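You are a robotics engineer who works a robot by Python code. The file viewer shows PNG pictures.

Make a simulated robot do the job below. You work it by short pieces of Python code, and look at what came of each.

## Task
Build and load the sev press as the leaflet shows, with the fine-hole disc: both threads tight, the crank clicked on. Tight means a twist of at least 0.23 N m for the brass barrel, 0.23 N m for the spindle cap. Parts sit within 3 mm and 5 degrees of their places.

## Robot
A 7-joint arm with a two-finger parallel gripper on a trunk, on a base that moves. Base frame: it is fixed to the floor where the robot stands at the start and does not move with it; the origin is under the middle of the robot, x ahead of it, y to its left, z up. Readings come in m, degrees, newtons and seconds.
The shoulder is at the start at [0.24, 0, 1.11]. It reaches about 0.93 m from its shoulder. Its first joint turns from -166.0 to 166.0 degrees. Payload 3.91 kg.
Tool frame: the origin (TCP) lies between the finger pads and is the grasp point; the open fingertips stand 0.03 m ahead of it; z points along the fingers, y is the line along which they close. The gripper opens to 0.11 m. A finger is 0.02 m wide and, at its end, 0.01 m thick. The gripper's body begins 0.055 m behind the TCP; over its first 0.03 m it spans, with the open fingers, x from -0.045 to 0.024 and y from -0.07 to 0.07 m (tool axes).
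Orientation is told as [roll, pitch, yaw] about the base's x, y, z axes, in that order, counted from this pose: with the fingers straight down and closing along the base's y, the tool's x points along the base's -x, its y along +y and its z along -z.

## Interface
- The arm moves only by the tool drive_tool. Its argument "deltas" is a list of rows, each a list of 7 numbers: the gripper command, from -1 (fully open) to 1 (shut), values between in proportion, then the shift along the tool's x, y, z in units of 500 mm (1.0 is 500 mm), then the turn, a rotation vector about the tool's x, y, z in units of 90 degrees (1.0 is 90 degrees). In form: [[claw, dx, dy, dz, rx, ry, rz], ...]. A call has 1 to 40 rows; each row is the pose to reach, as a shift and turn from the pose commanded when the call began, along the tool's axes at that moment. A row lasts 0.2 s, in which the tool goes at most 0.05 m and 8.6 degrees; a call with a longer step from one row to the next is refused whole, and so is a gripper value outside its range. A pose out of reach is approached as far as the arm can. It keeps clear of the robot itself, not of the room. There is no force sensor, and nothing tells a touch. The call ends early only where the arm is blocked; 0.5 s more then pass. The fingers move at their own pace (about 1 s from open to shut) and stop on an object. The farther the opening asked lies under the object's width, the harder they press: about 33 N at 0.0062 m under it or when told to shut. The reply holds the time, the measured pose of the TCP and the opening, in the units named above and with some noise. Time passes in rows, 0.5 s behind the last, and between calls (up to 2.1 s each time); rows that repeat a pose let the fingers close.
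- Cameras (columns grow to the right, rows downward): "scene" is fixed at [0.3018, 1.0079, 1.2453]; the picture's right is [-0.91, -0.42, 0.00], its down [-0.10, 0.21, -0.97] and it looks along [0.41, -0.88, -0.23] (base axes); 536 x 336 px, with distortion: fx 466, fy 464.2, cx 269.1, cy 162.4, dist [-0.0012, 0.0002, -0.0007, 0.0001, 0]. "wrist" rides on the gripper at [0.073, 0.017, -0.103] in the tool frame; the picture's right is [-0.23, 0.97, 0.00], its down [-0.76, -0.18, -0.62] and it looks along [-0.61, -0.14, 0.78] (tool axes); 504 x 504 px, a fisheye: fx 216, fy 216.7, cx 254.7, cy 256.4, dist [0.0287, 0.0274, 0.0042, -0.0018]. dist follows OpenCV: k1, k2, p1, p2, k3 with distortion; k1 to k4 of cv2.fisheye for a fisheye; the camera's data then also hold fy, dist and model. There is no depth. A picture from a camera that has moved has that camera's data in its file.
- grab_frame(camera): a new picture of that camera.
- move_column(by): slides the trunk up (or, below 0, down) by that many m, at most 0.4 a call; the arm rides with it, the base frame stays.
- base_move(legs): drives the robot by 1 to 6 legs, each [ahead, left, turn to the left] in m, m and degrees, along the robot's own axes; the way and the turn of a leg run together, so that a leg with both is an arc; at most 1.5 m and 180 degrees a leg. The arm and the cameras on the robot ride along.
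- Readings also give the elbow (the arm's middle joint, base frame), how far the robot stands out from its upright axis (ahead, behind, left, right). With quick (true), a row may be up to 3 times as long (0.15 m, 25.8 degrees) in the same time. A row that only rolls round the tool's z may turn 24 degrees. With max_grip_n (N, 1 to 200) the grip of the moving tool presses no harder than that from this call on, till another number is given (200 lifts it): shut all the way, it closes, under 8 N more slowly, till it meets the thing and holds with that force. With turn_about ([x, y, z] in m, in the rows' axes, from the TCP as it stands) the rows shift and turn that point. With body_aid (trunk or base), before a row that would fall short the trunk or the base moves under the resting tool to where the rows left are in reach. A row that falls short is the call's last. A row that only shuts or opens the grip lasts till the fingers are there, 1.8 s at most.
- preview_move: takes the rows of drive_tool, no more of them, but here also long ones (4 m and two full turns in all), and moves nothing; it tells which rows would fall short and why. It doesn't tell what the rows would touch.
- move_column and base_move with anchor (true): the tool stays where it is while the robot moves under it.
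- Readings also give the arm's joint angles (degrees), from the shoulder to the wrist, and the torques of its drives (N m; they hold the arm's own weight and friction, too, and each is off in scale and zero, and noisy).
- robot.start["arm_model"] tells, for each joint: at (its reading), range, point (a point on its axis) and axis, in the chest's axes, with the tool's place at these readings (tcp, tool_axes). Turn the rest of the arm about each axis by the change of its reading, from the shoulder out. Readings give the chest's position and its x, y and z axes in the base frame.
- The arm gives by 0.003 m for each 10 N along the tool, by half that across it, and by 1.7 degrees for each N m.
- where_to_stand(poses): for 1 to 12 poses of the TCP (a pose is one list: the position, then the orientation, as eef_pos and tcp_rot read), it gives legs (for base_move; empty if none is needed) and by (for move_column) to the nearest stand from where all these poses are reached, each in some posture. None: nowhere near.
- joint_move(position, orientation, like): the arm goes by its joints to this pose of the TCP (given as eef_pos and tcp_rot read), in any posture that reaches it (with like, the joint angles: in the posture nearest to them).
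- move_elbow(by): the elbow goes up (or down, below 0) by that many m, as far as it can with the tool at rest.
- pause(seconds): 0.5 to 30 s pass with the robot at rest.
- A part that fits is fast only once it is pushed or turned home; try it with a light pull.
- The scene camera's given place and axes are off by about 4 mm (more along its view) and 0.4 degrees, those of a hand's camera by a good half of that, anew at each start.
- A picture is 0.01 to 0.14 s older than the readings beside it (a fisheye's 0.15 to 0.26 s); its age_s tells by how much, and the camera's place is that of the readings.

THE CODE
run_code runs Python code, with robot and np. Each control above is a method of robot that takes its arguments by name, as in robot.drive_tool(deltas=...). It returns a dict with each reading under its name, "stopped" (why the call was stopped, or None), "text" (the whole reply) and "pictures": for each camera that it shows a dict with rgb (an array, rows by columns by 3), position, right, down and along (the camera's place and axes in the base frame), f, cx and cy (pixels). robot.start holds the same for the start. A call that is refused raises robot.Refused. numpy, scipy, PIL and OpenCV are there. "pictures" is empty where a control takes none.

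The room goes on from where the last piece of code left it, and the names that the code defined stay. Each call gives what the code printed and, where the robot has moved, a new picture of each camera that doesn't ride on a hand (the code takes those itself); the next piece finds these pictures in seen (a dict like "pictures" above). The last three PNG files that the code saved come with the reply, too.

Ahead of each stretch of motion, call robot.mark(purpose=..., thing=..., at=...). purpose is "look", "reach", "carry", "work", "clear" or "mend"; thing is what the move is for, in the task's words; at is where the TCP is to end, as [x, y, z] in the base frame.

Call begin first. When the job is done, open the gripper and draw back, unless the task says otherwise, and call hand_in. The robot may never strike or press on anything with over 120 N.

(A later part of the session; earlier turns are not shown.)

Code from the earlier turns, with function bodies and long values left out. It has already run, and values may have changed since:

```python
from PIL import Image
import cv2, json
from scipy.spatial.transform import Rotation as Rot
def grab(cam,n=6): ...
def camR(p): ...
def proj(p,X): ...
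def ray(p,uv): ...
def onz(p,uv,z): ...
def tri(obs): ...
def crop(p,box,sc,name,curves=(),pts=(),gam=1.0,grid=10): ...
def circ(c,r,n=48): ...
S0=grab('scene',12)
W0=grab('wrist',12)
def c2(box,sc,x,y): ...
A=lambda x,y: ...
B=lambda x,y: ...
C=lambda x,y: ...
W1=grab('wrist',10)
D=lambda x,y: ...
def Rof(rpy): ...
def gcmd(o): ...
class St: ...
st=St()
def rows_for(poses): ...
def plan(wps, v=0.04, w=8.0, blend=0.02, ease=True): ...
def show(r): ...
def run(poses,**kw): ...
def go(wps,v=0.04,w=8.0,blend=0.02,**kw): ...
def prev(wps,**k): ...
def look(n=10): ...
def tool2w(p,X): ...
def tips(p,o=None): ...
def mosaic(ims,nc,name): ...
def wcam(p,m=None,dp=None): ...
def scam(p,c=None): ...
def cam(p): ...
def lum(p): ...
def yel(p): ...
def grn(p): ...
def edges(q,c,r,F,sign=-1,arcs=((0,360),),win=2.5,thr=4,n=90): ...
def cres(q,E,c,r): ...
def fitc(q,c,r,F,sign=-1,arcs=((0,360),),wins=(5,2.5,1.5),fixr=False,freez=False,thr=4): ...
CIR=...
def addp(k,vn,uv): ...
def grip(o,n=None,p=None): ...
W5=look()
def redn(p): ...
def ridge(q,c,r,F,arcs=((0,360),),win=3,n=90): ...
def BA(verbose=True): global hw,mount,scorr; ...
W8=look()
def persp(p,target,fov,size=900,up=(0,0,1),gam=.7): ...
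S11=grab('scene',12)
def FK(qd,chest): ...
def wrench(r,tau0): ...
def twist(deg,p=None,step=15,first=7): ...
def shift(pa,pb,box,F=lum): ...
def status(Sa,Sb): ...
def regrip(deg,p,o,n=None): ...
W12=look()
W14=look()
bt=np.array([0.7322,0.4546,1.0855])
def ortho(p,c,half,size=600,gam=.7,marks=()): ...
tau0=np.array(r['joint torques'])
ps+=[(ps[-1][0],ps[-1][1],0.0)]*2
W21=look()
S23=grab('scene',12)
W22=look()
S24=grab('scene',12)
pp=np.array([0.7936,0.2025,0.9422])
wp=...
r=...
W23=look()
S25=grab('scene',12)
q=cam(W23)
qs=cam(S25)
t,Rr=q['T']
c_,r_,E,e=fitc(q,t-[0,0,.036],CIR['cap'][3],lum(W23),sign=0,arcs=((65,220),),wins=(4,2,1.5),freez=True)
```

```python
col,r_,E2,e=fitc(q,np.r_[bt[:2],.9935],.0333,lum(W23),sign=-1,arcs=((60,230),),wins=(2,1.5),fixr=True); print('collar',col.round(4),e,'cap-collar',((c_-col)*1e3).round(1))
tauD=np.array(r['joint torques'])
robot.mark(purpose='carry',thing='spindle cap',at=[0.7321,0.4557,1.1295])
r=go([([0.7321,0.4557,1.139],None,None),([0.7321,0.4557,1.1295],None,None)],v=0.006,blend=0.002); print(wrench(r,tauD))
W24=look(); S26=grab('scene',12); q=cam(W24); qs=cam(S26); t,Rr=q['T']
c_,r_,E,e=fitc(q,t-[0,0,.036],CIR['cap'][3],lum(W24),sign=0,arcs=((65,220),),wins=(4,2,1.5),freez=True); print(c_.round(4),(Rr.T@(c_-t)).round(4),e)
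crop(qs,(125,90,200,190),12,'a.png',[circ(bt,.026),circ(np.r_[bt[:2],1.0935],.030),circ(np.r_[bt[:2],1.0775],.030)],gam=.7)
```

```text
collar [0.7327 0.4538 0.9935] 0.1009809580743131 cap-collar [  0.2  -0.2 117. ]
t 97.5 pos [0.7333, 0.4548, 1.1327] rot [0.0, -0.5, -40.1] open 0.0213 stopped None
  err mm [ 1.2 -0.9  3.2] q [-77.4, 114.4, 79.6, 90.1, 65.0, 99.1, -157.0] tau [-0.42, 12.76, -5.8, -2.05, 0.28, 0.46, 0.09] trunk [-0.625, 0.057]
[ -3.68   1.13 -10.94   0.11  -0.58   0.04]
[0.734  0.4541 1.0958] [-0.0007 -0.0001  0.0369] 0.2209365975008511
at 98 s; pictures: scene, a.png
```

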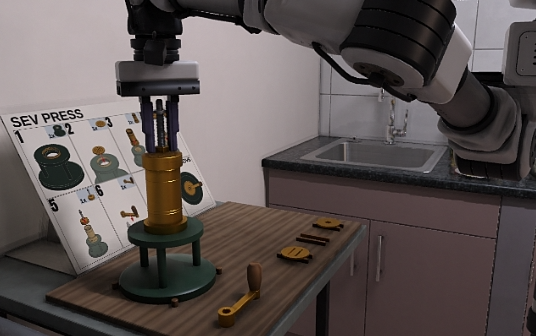

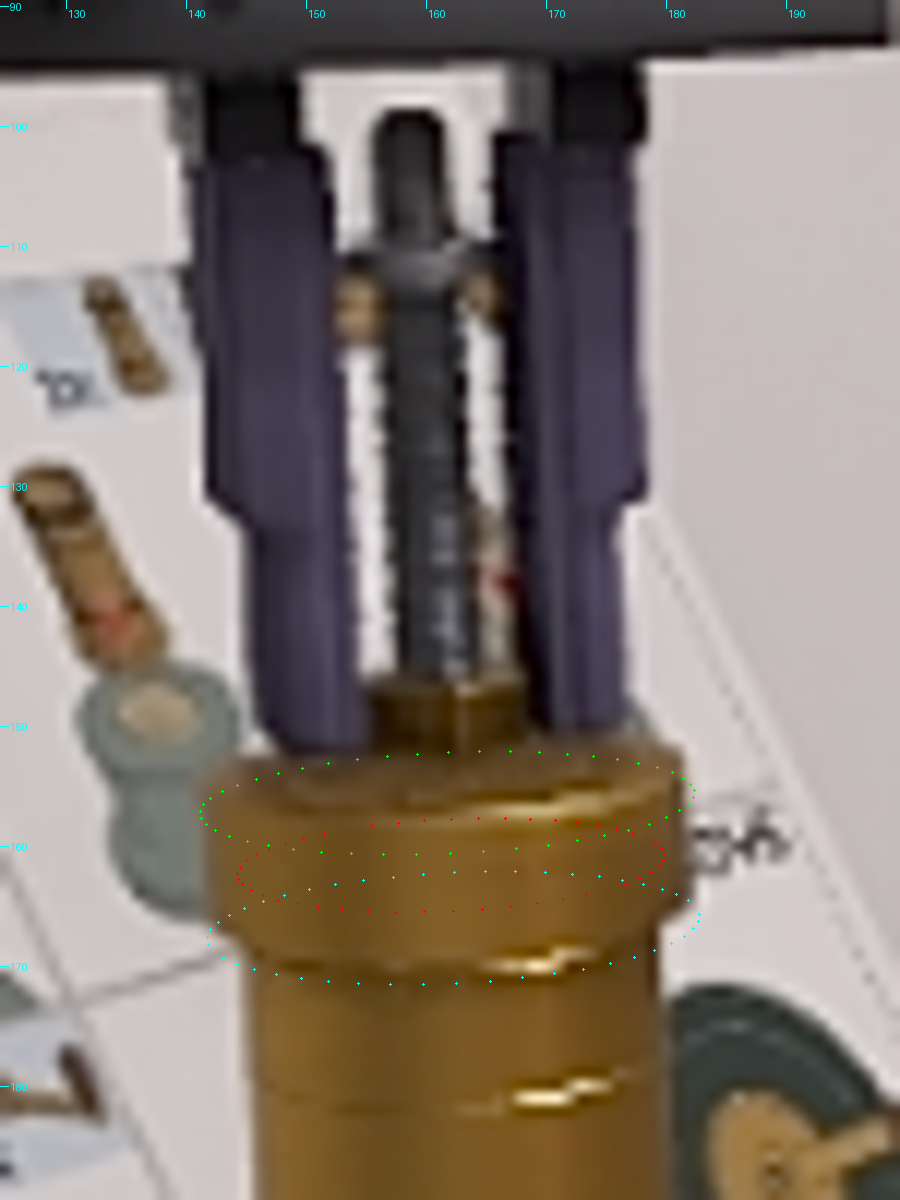

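```python
def capv(S): return shift(S26,S,(178,158,186,171)),shift(S26,S,(138,160,147,172)),shift(S11,S,(152,252,170,292))
robot.mark(purpose='work',thing='spindle cap',at=[0.7325,0.4552,1.1295])
r=twist(240,[0.7325,0.4552,1.1297],step=14); print(wrench(r,tauD)); S27=grab('scene',12); print(capv(S27))
if r['joint torques'][6]<0.26:
    r=twist(85,[0.7325,0.4552,1.1290],step=11); print(wrench(r,tauD)); S27=grab('scene',12); print(capv(S27))
mosaic([crop(cam(s_),(130,125,195,190),11,None,[circ(np.r_[bt[:2],1.0975],.030),circ(np.r_[bt[:2],1.0815],.030)],gam=.7) for s_ in (S26,S27)],2,'a.png')
W25=look(); crop(cam(W25),(195,165,315,305),6,'c.png',gam=.7)
```

```text
t 101.7 pos [0.7329, 0.4551, 1.1329] rot [0.1, -0.1, 79.7] open 0.0213 stopped None
  err mm [ 0.4 -0.1  3.2] q [-75.4, 107.6, 73.4, 90.1, 71.6, 105.8, 80.5] tau [1.85, 14.37, -8.72, -0.78, -0.34, -0.34, 0.1] trunk [-0.625, 0.057]
[-6.79 -5.33 -8.14  0.57 -1.76  0.03]
(array([0.01, 0.02]), array([-0.02,  0.02]), array([ 0.09, -0.14]))
t 104.0 pos [0.733, 0.4547, 1.1324] rot [0.0, -0.2, -5.4] open 0.0213 stopped None
  err mm [ 0.5 -0.5  3.4] q [-75.0, 105.9, 71.8, 90.3, 73.3, 107.3, 164.9] tau [0.81, 13.73, -7.32, -1.03, -0.03, 0.34, 0.11] trunk [-0.625, 0.057]
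[-7.31 -3.3  -9.98  0.7  -1.34  0.02]
(array([0.01, 0.03]), array([-0.01,  0.01]), array([ 0.08, -0.14]))
at 104 s; pictures: scene, a.png, c.png
```

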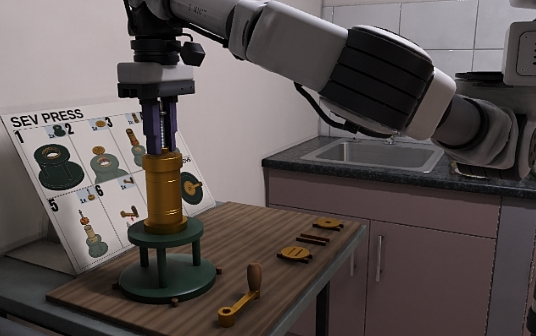

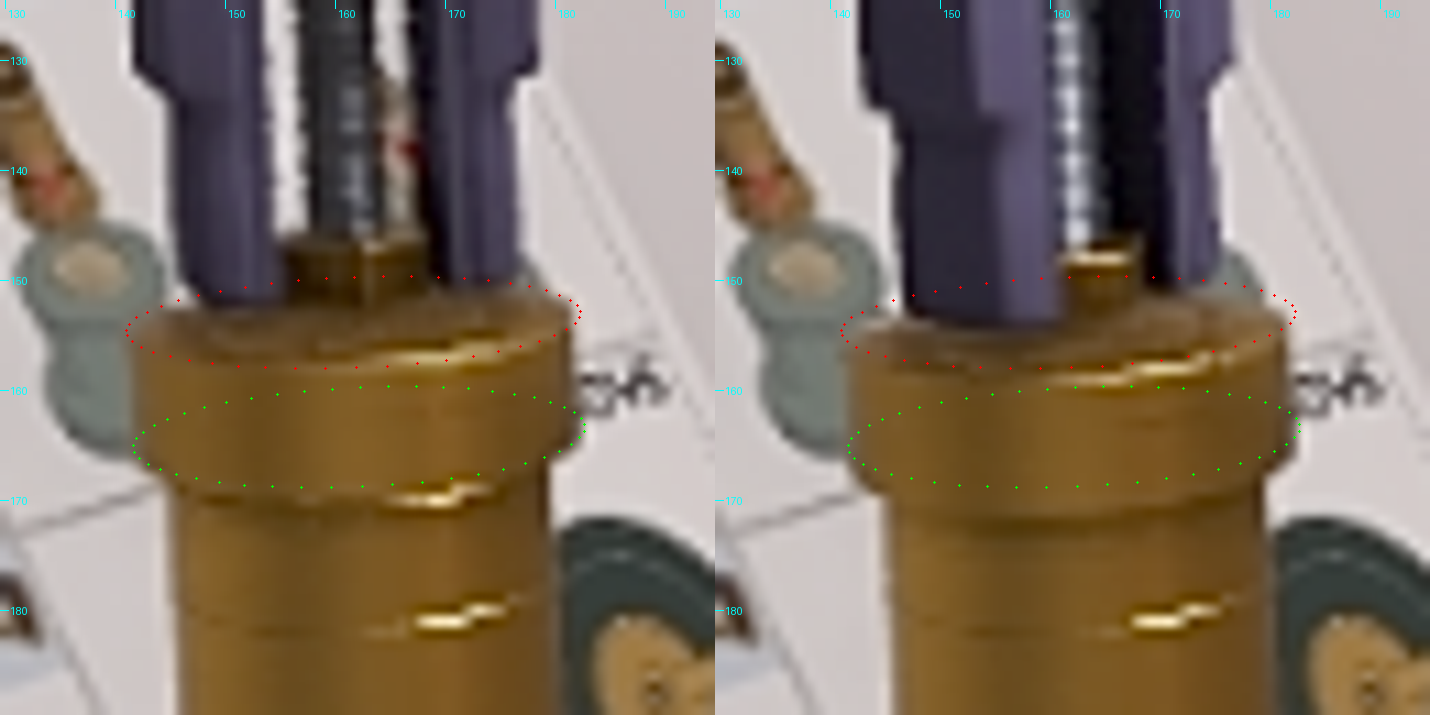

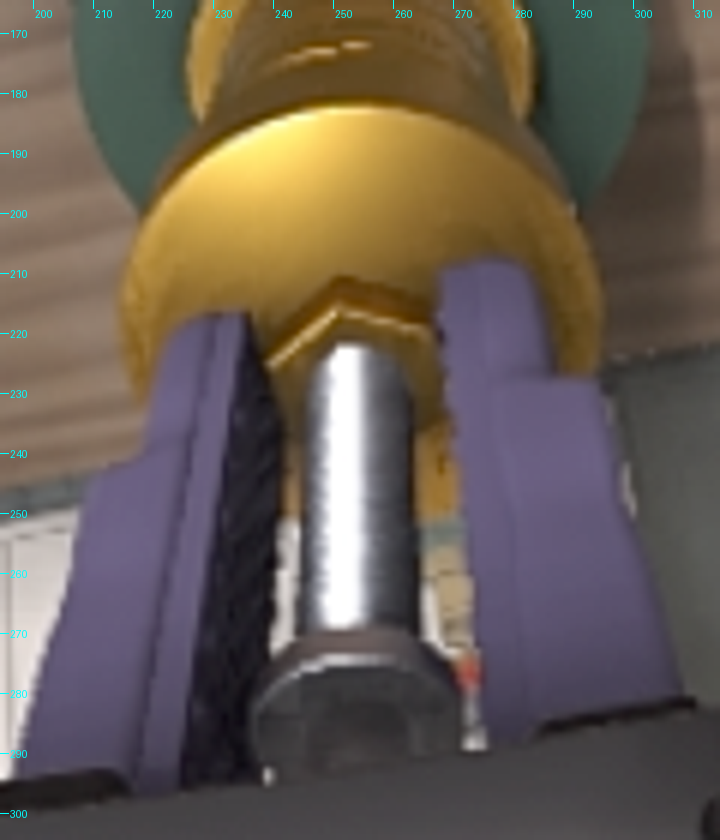

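```python
def regrip2(deg,pup,pdn,o):
    pup=np.array(pup);pdn=np.array(pdn); y0=st.rpy[2]
    run([(st.p.copy(),st.rpy,o),(pup,st.rpy,o),(pup,st.rpy,o)])
    k=int(np.ceil(deg/22))+1; wt=np.ones(k); wt[0]=.5; wt[-1]=.36; a=np.cumsum(wt)/wt.sum()*deg
    ps=[(pup,np.r_[st.rpy[:2],y0+x],o) for x in a]
    if a[-1]-a[-2]<8.5: ps[-1]=(pdn,ps[-1][1],o)
    ps+=[(pdn,ps[-1][1],o),(pdn,ps[-1][1],0.0),(pdn,ps[-1][1],0.0)]
    return run(ps)
robot.mark(purpose='work',thing='spindle cap',at=[0.7325,0.4552,1.129])
r=regrip2(300,[0.7325,0.4552,1.1335],[0.7325,0.4552,1.1295],0.033); print(wrench(r,tauD))
W25=look(); crop(cam(W25),(195,165,315,305),6,'c.png',gam=.7)
done=0
for d in (100,50,50,50,50):
    r=twist(d,[0.7325,0.4552,1.1285-done/360*.002],step=12); done+=d
    if r['joint torques'][6]>0.24 or r['stopped']: break
print('turned',done); S28=grab('scene',12); print(capv(S28))
W26=look()
mosaic([crop(cam(S28),(130,125,195,190),11,None,[circ(np.r_[bt[:2],1.0975],.030),circ(np.r_[bt[:2],1.0815],.030)],gam=.7),crop(cam(W26),(195,165,315,305),5,None,gam=.7)],2,'a.png')
```

```text
t 105.2 pos [0.7334, 0.4543, 1.1335] rot [0.0, -0.3, -5.1] open 0.0331 stopped None
  err mm [ 0.9 -0.9  0. ] q [-75.0, 106.0, 71.6, 90.2, 73.2, 107.5, 164.5] tau [0.83, 15.89, -9.18, -1.91, -0.03, 0.13, 0.05] trunk [-0.625, 0.057]
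t 109.5 pos [0.7329, 0.4542, 1.1316] rot [0.3, -0.1, -64.8] open 0.0211 stopped None
  err mm [ 0.4 -1.   2.1] q [-77.7, 115.6, 80.7, 90.5, 64.1, 97.9, -132.0] tau [0.34, 13.26, -6.76, -2.21, -0.04, 0.29, 0.08] trunk [-0.625, 0.057]
[-2.13  0.27 -8.65 -0.07 -0.33  0.05]
t 111.9 pos [0.7333, 0.4548, 1.1313] rot [0.3, 0.2, -164.8] open 0.021 stopped None
  err mm [ 0.8 -0.4  2.8] q [-75.9, 108.3, 74.1, 90.3, 70.9, 104.7, -34.8] tau [0.31, 13.85, -7.68, -1.45, 0.11, 0.1, 0.16] trunk [-0.625, 0.057]
t 113.4 pos [0.7332, 0.4546, 1.131] rot [0.0, 0.2, 145.3] open 0.021 stopped None
  err mm [ 0.7 -0.6  3.1] q [-75.4, 106.9, 72.8, 90.4, 72.2, 106.1, 14.7] tau [0.97, 13.08, -6.8, -1.02, -0.12, 0.17, 0.11] trunk [-0.625, 0.057]
t 114.9 pos [0.733, 0.454, 1.1299] rot [0.0, -0.1, 95.1] open 0.021 stopped None
  err mm [ 0.5 -1.2  2.2] q [-75.7, 107.8, 74.0, 90.6, 71.4, 105.1, 65.1] tau [0.67, 13.17, -6.58, -1.49, -0.07, 0.33, 0.11] trunk [-0.625, 0.057]
t 116.4 pos [0.7327, 0.4541, 1.1296] rot [0.0, 0.0, 45.1] open 0.021 stopped None
  err mm [ 0.2 -1.1  2.2] q [-75.3, 106.7, 72.6, 90.4, 72.4, 106.4, 114.6] tau [0.96, 13.12, -6.82, -0.97, -0.08, 0.23, 0.14] trunk [-0.625, 0.057]
t 117.9 pos [0.7315, 0.455, 1.1298] rot [-0.1, -0.1, -4.8] open 0.021 stopped None
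  err mm [-1.  -0.2  2.7] q [-74.8, 104.8, 71.0, 90.6, 74.2, 108.1, 164.1] tau [0.84, 13.31, -6.76, -0.91, -0.06, 0.33, 0.14] trunk [-0.625, 0.057]
turned 300
(array([0.03, 0.02]), array([-0.19, -0.  ]), array([ 0.12, -0.14]))
at 118 s; pictures: scene, c.png, a.png
```

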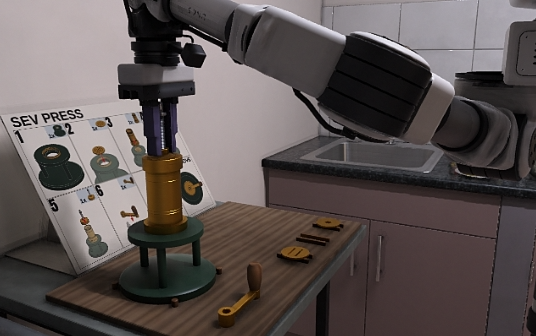

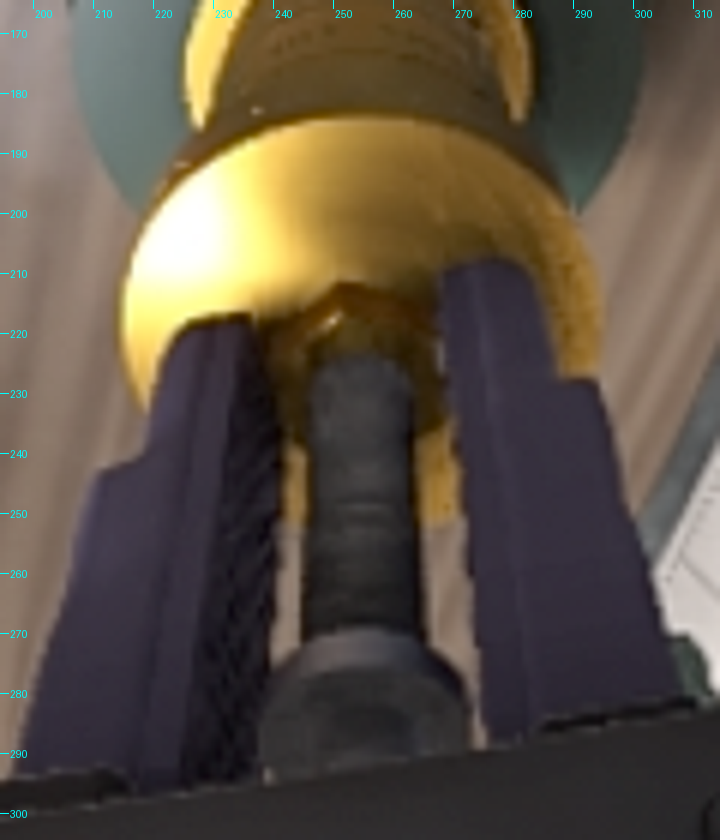

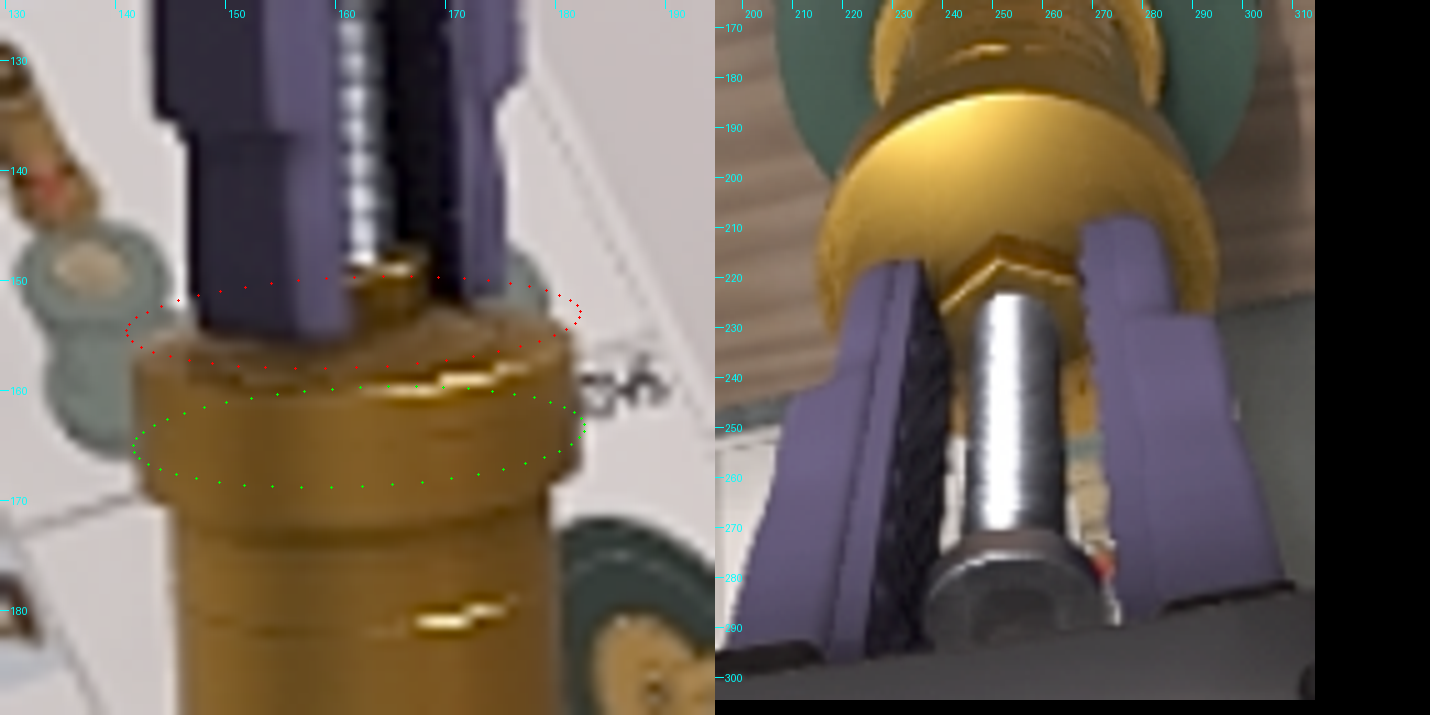

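```python
robot.mark(purpose='work',thing='spindle cap',at=[0.7325,0.4552,1.127])
r=regrip2(180,[0.7325,0.4552,1.1318],[0.7325,0.4552,1.1278],0.033)
done=0
for d in (55,25,25,25,25,22):
    r=twist(d,[0.7325,0.4552,1.1268-done/360*.002],step=10); done+=d
    if r['joint torques'][6]>0.23 or r['stopped']: break
print('turned',done); S29=grab('scene',12); print(capv(S29))
W27=look()
mosaic([crop(cam(S29),(130,125,195,190),11,None,[circ(np.r_[bt[:2],1.0975],.030),circ(np.r_[bt[:2],1.0815],.030)],gam=.7),crop(cam(W27),(195,165,315,305),5,None,gam=.7)],2,'a.png')
```

```text
t 119.0 pos [0.731, 0.4552, 1.1308] rot [-0.1, -0.1, -4.9] open 0.0333 stopped None
  err mm [-1.5  0.  -1. ] q [-74.8, 104.9, 70.8, 90.4, 74.1, 108.3, 164.1] tau [0.41, 16.25, -9.03, -1.39, 0.0, 0.06, 0.08] trunk [-0.625, 0.057]
t 122.3 pos [0.7325, 0.4547, 1.1295] rot [0.2, 0.0, 175.0] open 0.0213 stopped None
  err mm [ 0.  -0.5  1.7] q [-77.5, 115.2, 80.8, 90.4, 64.3, 98.2, -11.8] tau [0.5, 13.35, -6.69, -2.09, -0.01, 0.19, 0.07] trunk [-0.625, 0.057]
t 124.1 pos [0.7327, 0.4549, 1.1291] rot [0.1, 0.1, 120.1] open 0.0211 stopped None
  err mm [ 0.2 -0.3  2.3] q [-76.1, 109.3, 75.4, 90.3, 69.8, 103.7, 40.8] tau [0.32, 12.82, -6.59, -1.39, 0.01, 0.38, 0.14] trunk [-0.625, 0.057]
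t 125.0 pos [0.7327, 0.4549, 1.129] rot [0.0, 0.0, 95.7] open 0.0214 stopped None
  err mm [ 0.2 -0.3  2.5] q [-75.5, 107.1, 73.3, 90.5, 72.0, 105.8, 64.3] tau [0.35, 12.85, -6.74, -0.89, -0.24, 0.2, 0.37] trunk [-0.625, 0.057]
turned 80
(array([0.05, 0.02]), array([-0.38,  0.01]), array([ 0.14, -0.14]))
at 125 s; pictures: scene, a.png
```

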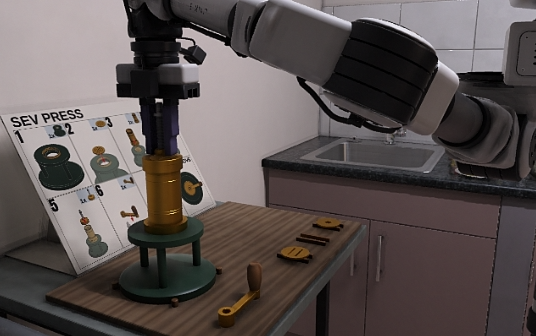

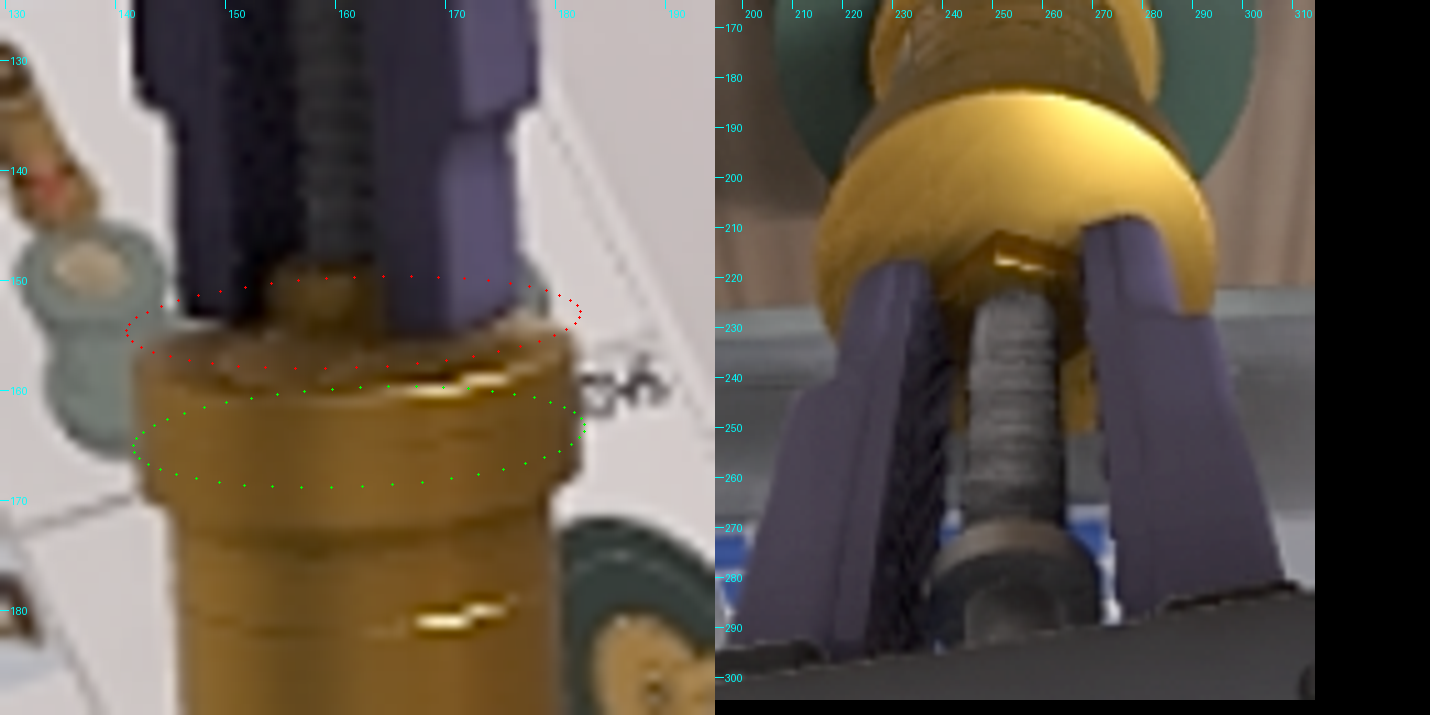

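```python
r=twist(7,None,step=3,first=3)
S30=grab('scene',12); print(capv(S30)); W28=look()
mosaic([crop(cam(w_),(225,195,285,245),11,None,gam=.6) for w_ in (W27,W28)],2,'a.png')
```

```text
t 125.9 pos [0.7308, 0.4539, 1.1285] rot [0.0, 0.0, 88.5] open 0.0214 stopped None
  err mm [-1.7 -1.3  2. ] q [-75.7, 107.8, 73.8, 90.5, 71.4, 105.2, 71.7] tau [0.33, 13.72, -6.23, -1.37, -0.25, 0.27, 0.34] trunk [-0.625, 0.057]
(array([0.05, 0.02]), array([-0.34,  0.01]), array([ 0.11, -0.14]))
at 126 s; pictures: scene, a.png
```

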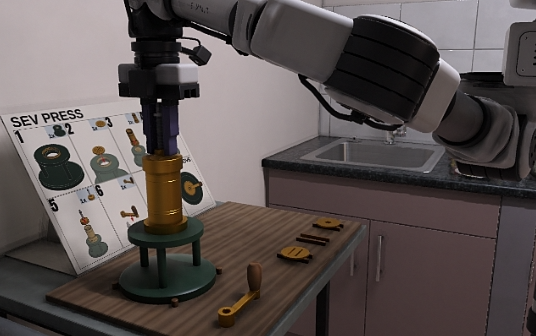

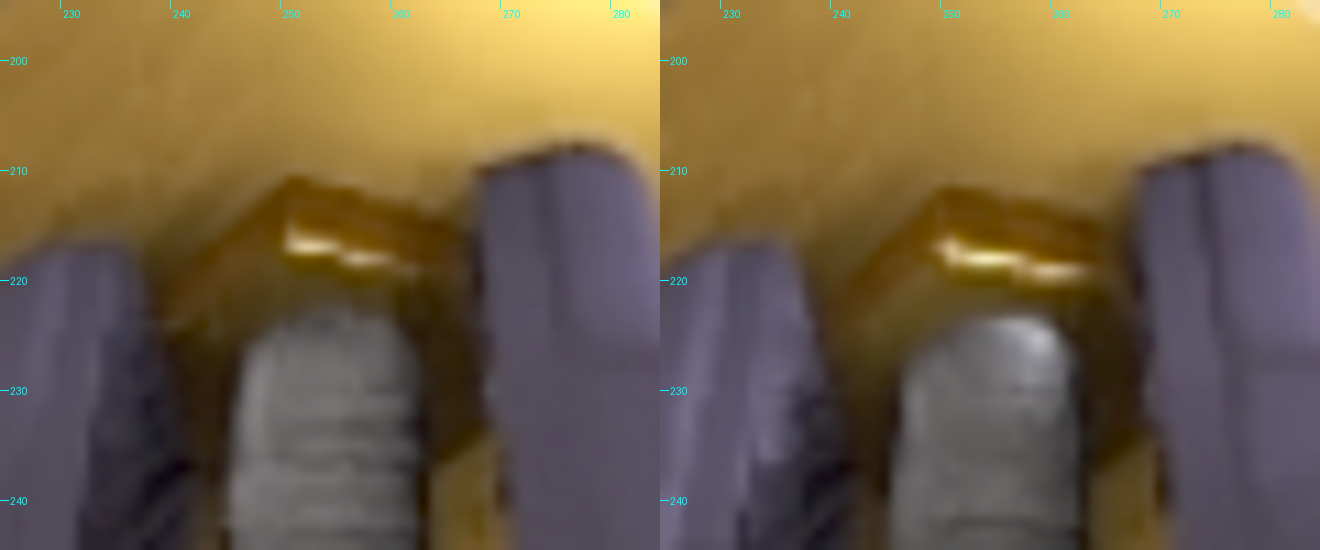

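```python
AX=np.array([0.7325,0.4551])
def tp_(z,pitch,yaw,d): 
    rpy=np.array([0,pitch,yaw]); return np.r_[AX,z]-Rof(rpy)@[0,0,d],rpy
y0=st.rpy[2]
ps=[]
for a,z in ((4,1.1015),(11,1.102),(19,1.102),(27,1.100),(33,1.094),(35,1.085),(35,1.078),(35,1.0757)):
    p_,rpy=tp_(z,a,y0,.03); ps.append((p_,rpy,0.078))
G=ps[-1][0]+Rof(ps[-1][1])@[0,0,.018]; print('G',G)
# the rim's middle should lie 12 mm behind the fingertips, on the axis
off=np.r_[AX-G[:2],0]
ps=[(p_+off*min(1,max(0,(i-2)/4)),a,o) for i,(p_,a,o) in enumerate(ps)]
for p_,a,o in ps: print(p_.round(4),a,'tip in tool',(Rof(a).T@(np.r_[AX,1.175]-p_)).round(3))
print(robot.preview_move(deltas=rows_for(ps))['text'])
```

```text
G [0.73274021 0.46197872 1.08552982]
[0.7326 0.4572 1.1314] [ 0.  4. 88.] tip in tool [ 0.005 -0.    -0.043]
[0.7327 0.4608 1.1314] [ 0. 11. 88.] tip in tool [ 0.014  0.    -0.042]
[0.7328 0.4649 1.1304] [ 0. 19. 88.] tip in tool [ 0.024 -0.    -0.039]
[0.7329 0.467  1.1267] [ 0. 27. 88.] tip in tool [ 0.033  0.    -0.038]
[0.733  0.468  1.1192] [ 0. 33. 88.] tip in tool [ 0.041  0.    -0.04 ]
[0.7329 0.4671 1.1096] [ 0. 35. 88.] tip in tool [ 0.047 -0.    -0.047]
[0.7329 0.4654 1.1026] [ 0. 35. 88.] tip in tool [ 0.05  -0.    -0.053]
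[0.7329 0.4654 1.1003] [ 0. 35. 88.] tip in tool [ 0.051 -0.    -0.055]
every row is in reach
at 126 s; pictures: scene
```

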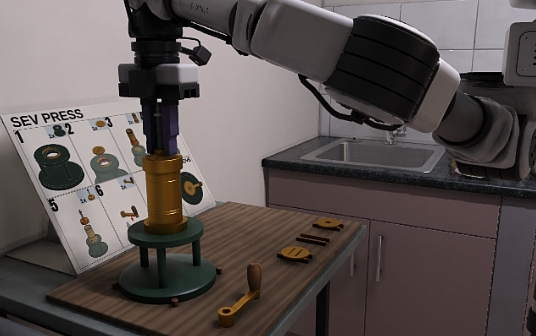

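```python
robot.mark(purpose='mend',thing='spindle cap',at=list(ps[-1][0].round(4)))
up=np.r_[AX,1.1305]
r=run([(st.p.copy(),st.rpy,0.078),(up,st.rpy,0.078),(up,st.rpy,0.078),(up,st.rpy,0.078)]+ps+[ps[-1]])
W29=look(); S31=grab('scene',12); q=cam(W29)
capc=np.r_[0.7323,0.4546,1.0935]
crop(q,(165,130,345,310),6,'c.png',[circ(capc,.03),circ(capc-[0,0,.016],.03),tips(W29)],gam=.7)
crop(cam(S31),(95,50,225,200),7,'a.png',[tips(W29)],gam=.6)
```

```text
t 129.5 pos [0.7329, 0.4646, 1.1001] rot [0.2, 35.1, 88.0] open 0.0776 stopped None
  err mm [ 0.  -0.8 -0.2] q [-77.6, 98.0, 75.9, 77.8, 48.8, 102.8, 81.1] tau [0.75, 17.73, -9.11, -0.86, -0.55, -0.04, 0.12] trunk [-0.625, 0.057]
at 130 s; pictures: scene, c.png, a.png
```

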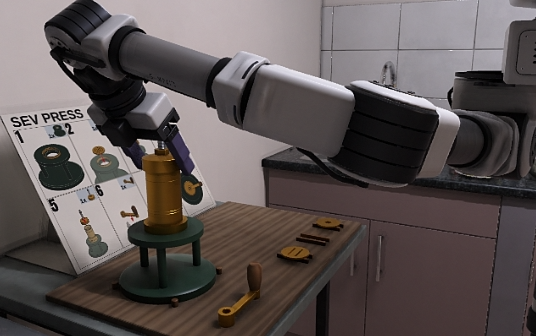

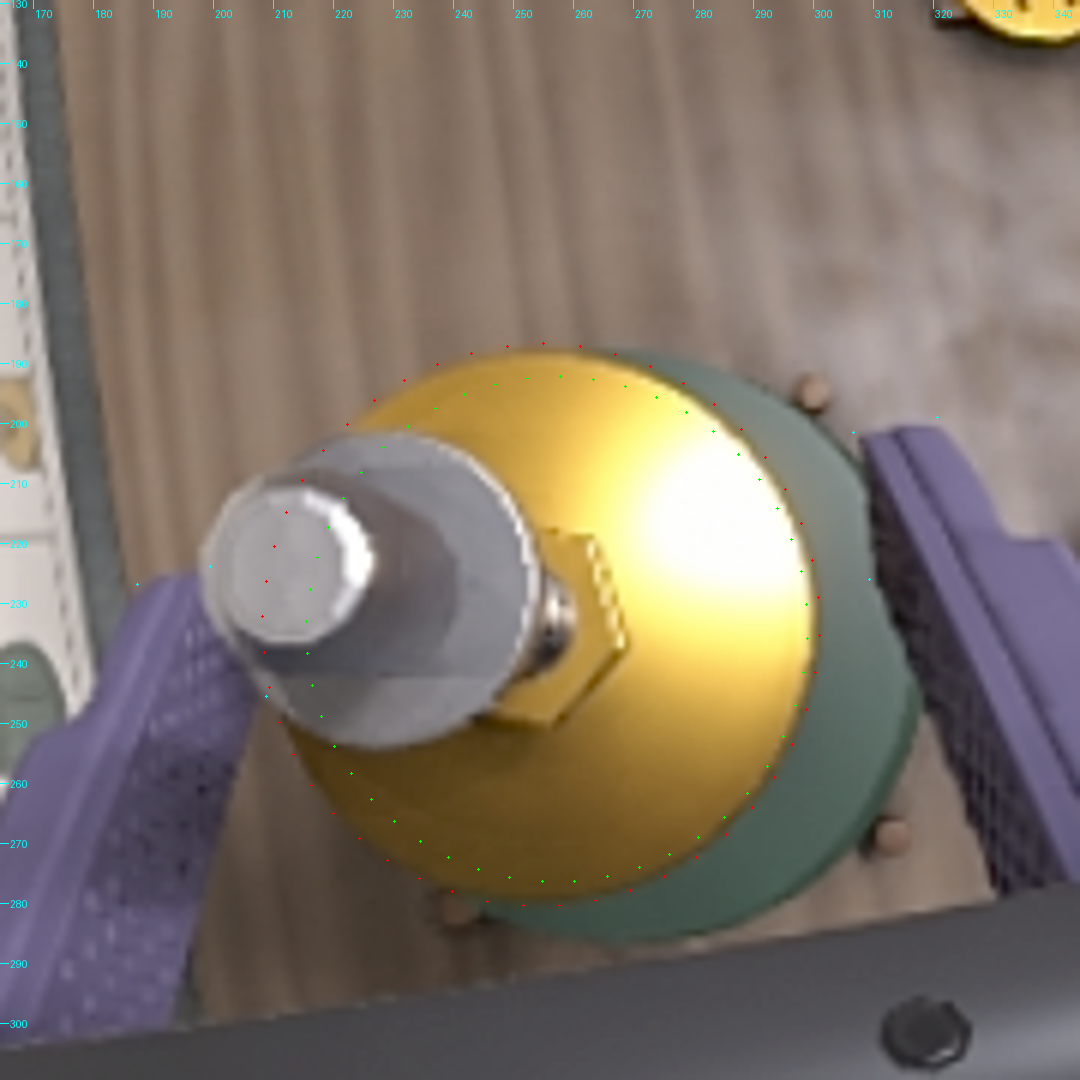

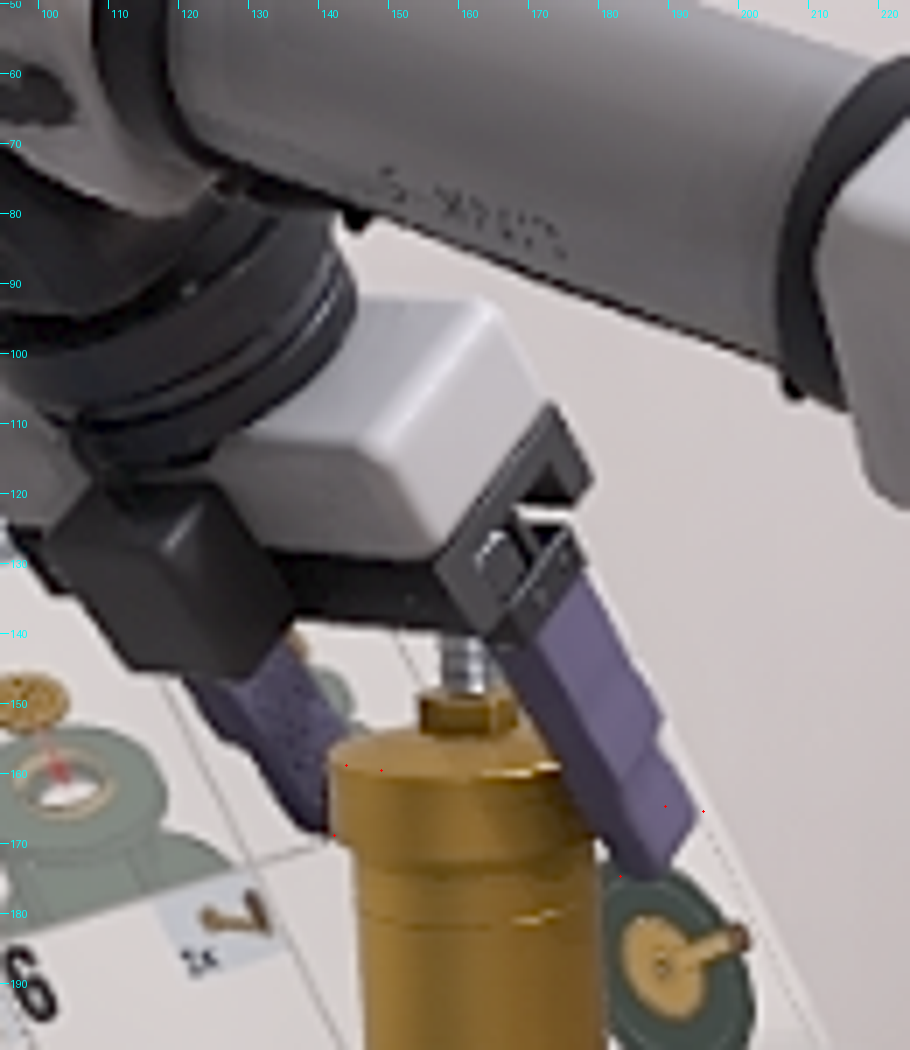

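```python
robot.mark(purpose='work',thing='spindle cap',at=list(st.p.round(4)))
r=grip(0.0); tauE=np.array(r['joint torques']); W30=look()
def swing(deg,n=3):
    out=[]
    for k in range(1,n+1):
        a=deg*k/n; Rz=Rot.from_euler('z',-a,degrees=True).as_matrix(); c=np.r_[AX,st.p[2]]
        out.append((c+Rz@(st.p-c),st.rpy-[0,0,a],st.o))
    return run(out)
r=swing(6); print(wrench(r,tauE)); S32=grab('scene',12); print(capv(S32)[2]); W31=look()
mosaic([crop(cam(w_),(225,195,305,275),8,None,gam=.8) for w_ in (W30,W31)],2,'a.png')
```

```text
t 130.8 pos [0.733, 0.4646, 1.1001] rot [0.2, 35.1, 88.0] open 0.0589 stopped None
  err mm [ 0.1 -0.8 -0.2] q [-77.6, 98.0, 75.9, 77.8, 48.8, 102.8, 81.1] tau [0.48, 17.88, -9.32, -0.55, -0.59, -0.07, 0.09] trunk [-0.625, 0.057]
t 131.7 pos [0.7332, 0.4655, 1.1001] rot [0.2, 35.2, 82.5] open 0.0589 stopped None
  err mm [-0.7  0.2 -0.2] q [-75.6, 99.1, 77.2, 75.0, 47.8, 105.7, 86.5] tau [1.27, 18.58, -9.49, -0.74, -0.66, -0.61, 0.28] trunk [-0.625, 0.057]
[ 2.97  0.13  1.03 -0.01 -0.05 -0.19]
[ 0.09 -0.14]
at 132 s; pictures: scene, a.png
```

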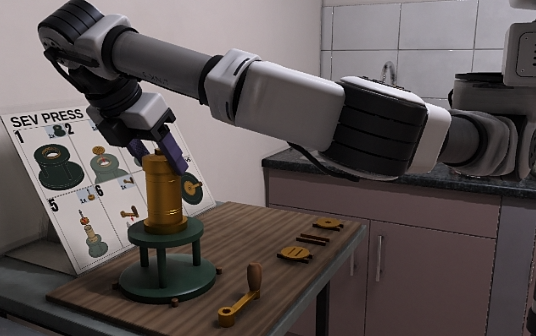

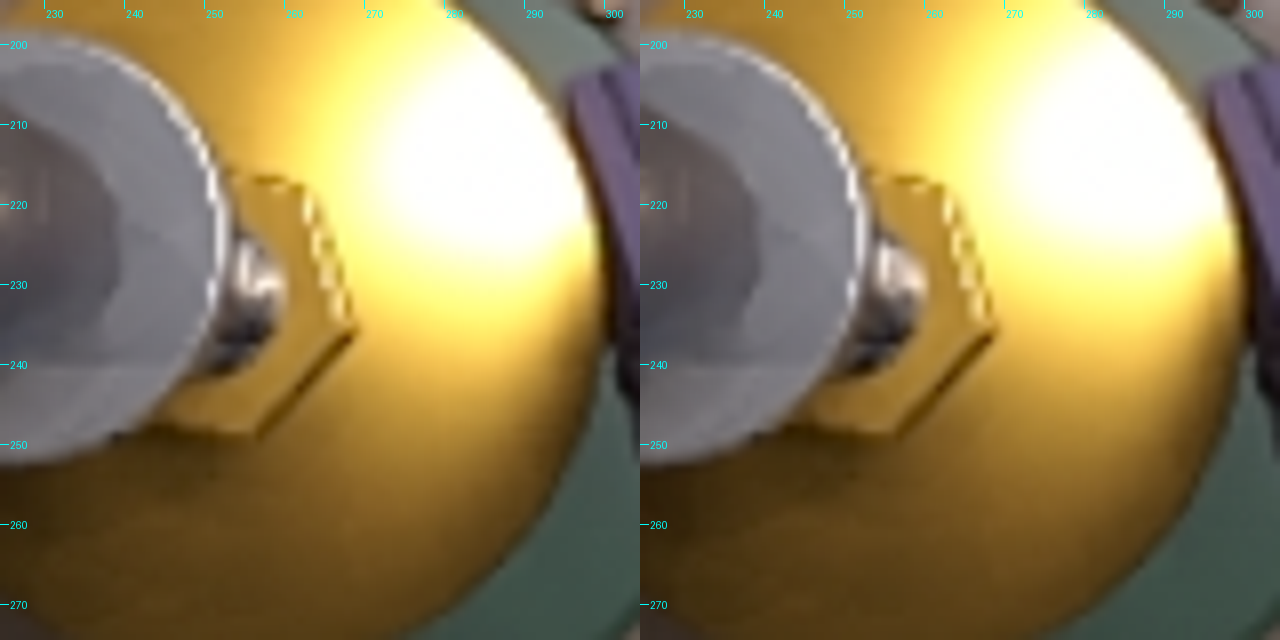

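```python
r=swing(6); print(wrench(r,tauE)); S33=grab('scene',12); print(capv(S33)[2]); W32=look()
mosaic([crop(cam(w_),(225,195,305,275),8,None,gam=.8) for w_ in (W30,W32)],2,'a.png')
```

```text
t 132.5 pos [0.7337, 0.4642, 1.0996] rot [0.2, 35.3, 76.8] open 0.0589 stopped None
  err mm [-1.3 -0.9 -0.7] q [-74.0, 101.6, 81.3, 72.6, 45.3, 107.0, 93.7] tau [2.01, 18.6, -9.08, -1.0, -0.72, -0.02, 0.47] trunk [-0.625, 0.057]
[ 7.06  2.69  2.1  -0.25  0.96 -1.08]
[ 0.08 -0.14]
at 133 s; pictures: scene, a.png
```

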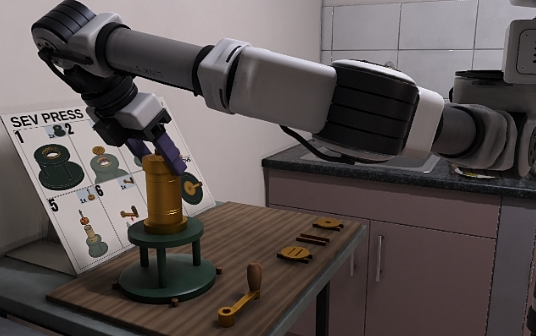

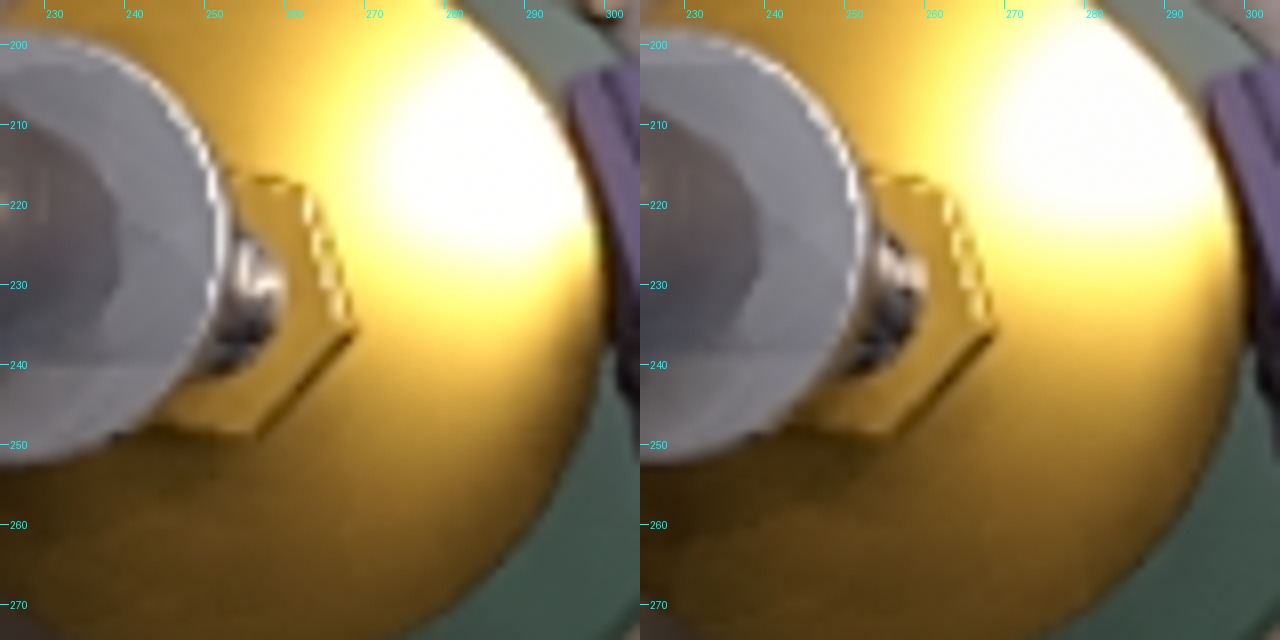

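```python
robot.mark(purpose='clear',thing='spindle cap',at=list(st.p.round(4)))
r=grip(0.078); W33=look()
hc=np.r_[0.7323,0.4546,1.1035]
ims=[]
for w_ in (W27,W28,W29,W30,W31,W32,W33):
    im=ortho(w_,hc,.017,400,marks=circ(hc,.011,12),gam=.7); ims.append(im)
mosaic(ims,4,'a.png')
mosaic([crop(cam(w_),(225,195,305,275),8,None,gam=.8) for w_ in (W32,W33)],2,'b.png')
```

```text
t 133.3 pos [0.734, 0.4639, 1.0997] rot [0.1, 35.1, 76.2] open 0.078 stopped None
  err mm [-1.  -1.2 -0.6] q [-73.8, 101.6, 81.3, 72.5, 45.4, 107.3, 94.1] tau [0.82, 17.74, -9.23, -1.27, -0.51, 0.21, 0.12] trunk [-0.625, 0.057]
at 133 s; pictures: scene, a.png, b.png
```

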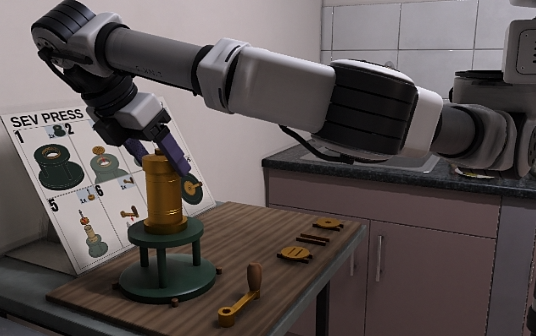

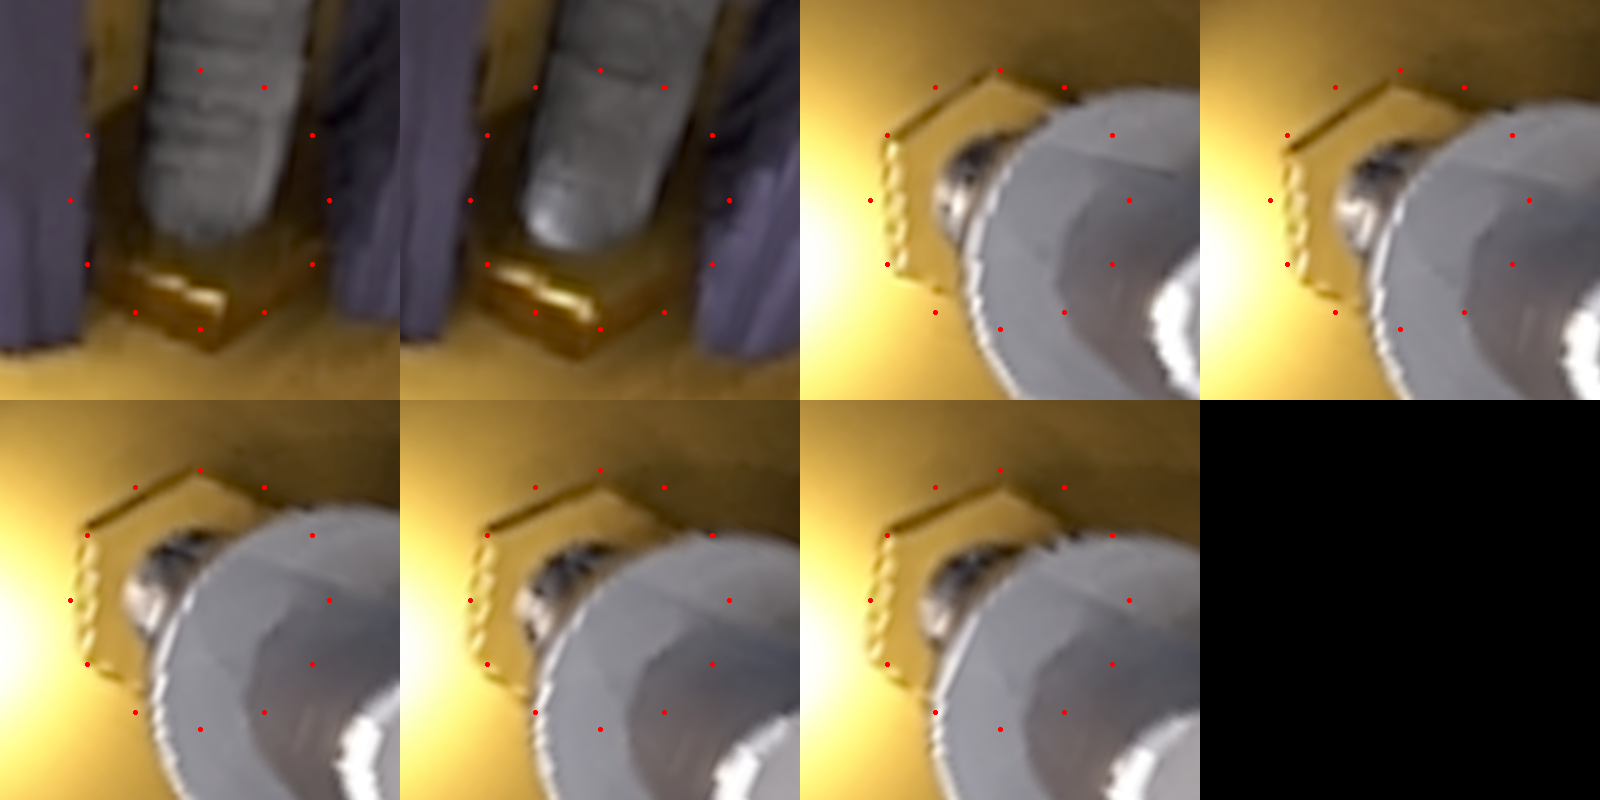

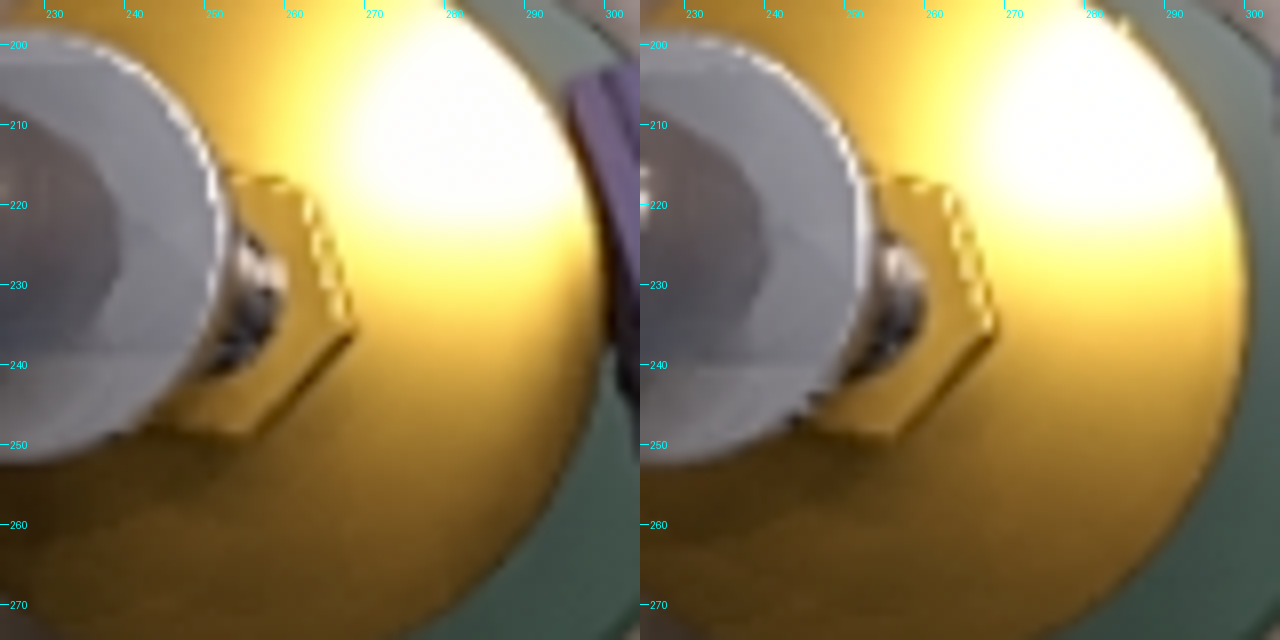

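```python
# leaflet plane from its corners seen by two cameras
BL,e1=tri([(cam(S0),[77.5,274.8]),(cam(W5),[139.5,153.5])]); print(BL,e1)
BR,e2=tri([(cam(W1),D(232,795)),(cam(W12),[83.5,73.5])]); print(BR,e2)
TL,e3=tri([(cam(S0),[0.8,115.5]),(cam(W0),[465.5,346.5])]); print(TL,e3)
ex=(BR-BL)/np.linalg.norm(BR-BL); ey=TL-BL; ey-=ex*(ey@ex); Hh=np.linalg.norm(ey); ey/=Hh; Wd=np.linalg.norm(BR-BL); print(Wd,Hh,ex,ey)
def leaf(p,x0,x1,y0,y1,s=5000):
    X,Y=np.meshgrid(np.arange(x0,x1,1/s),np.arange(y1,y0,-1/s)); uv=proj(cam(p),(BL+X[...,None]*ex+Y[...,None]*ey).reshape(-1,3)).astype(np.float32).reshape(*X.shape,2)
    return Image.fromarray(cv2.remap(p['rgb'],uv[...,0],uv[...,1],cv2.INTER_CUBIC))
mosaic([leaf(W8,Wd*.45,Wd,0,.13),leaf(W12,Wd*.45,Wd,0,.13)],1,'leaf.png')
legs=onz(cam(S0),[A(314,808),A(461,978),A(733,797)],0.904)
print('legs az',np.degrees(np.arctan2(legs[:,1]-.4546,legs[:,0]-.7323)).round(1),np.hypot(legs[:,1]-.4546,legs[:,0]-.7323).round(3))
q=cam(W29); tipz=1.0935+0.0814
print('pin',onz(q,c2((165,130),6,292,567),tipz))
mosaic([ortho(W1,np.array([.587,.485,.910]),.06,600),ortho(W14,np.array([.587,.485,.910]),.06,600)],2,'a.png')
```

```text
[0.88861109 0.49238764 0.88385891] [array([-0.3, -0.1]), array([ 0.4, -0.1])]
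[0.87375117 0.07436012 0.88073166] [array([-0.1, -0.3]), array([-0.7,  0.3])]
[1.04181454 0.48355309 1.14422354] [array([-0.9, -2.4]), array([-0.7, -1.4])]
0.4183032402254405 0.30222014192821633 [-0.03552427 -0.99934085 -0.00747604] [ 0.50709592 -0.02447127  0.86154216]
legs az [  -4.4  116.6 -118.1] [0.051 0.047 0.051]
pin [[0.73194764 0.45483515 1.1749    ]]
at 133 s; pictures: leaf.png, a.png
```

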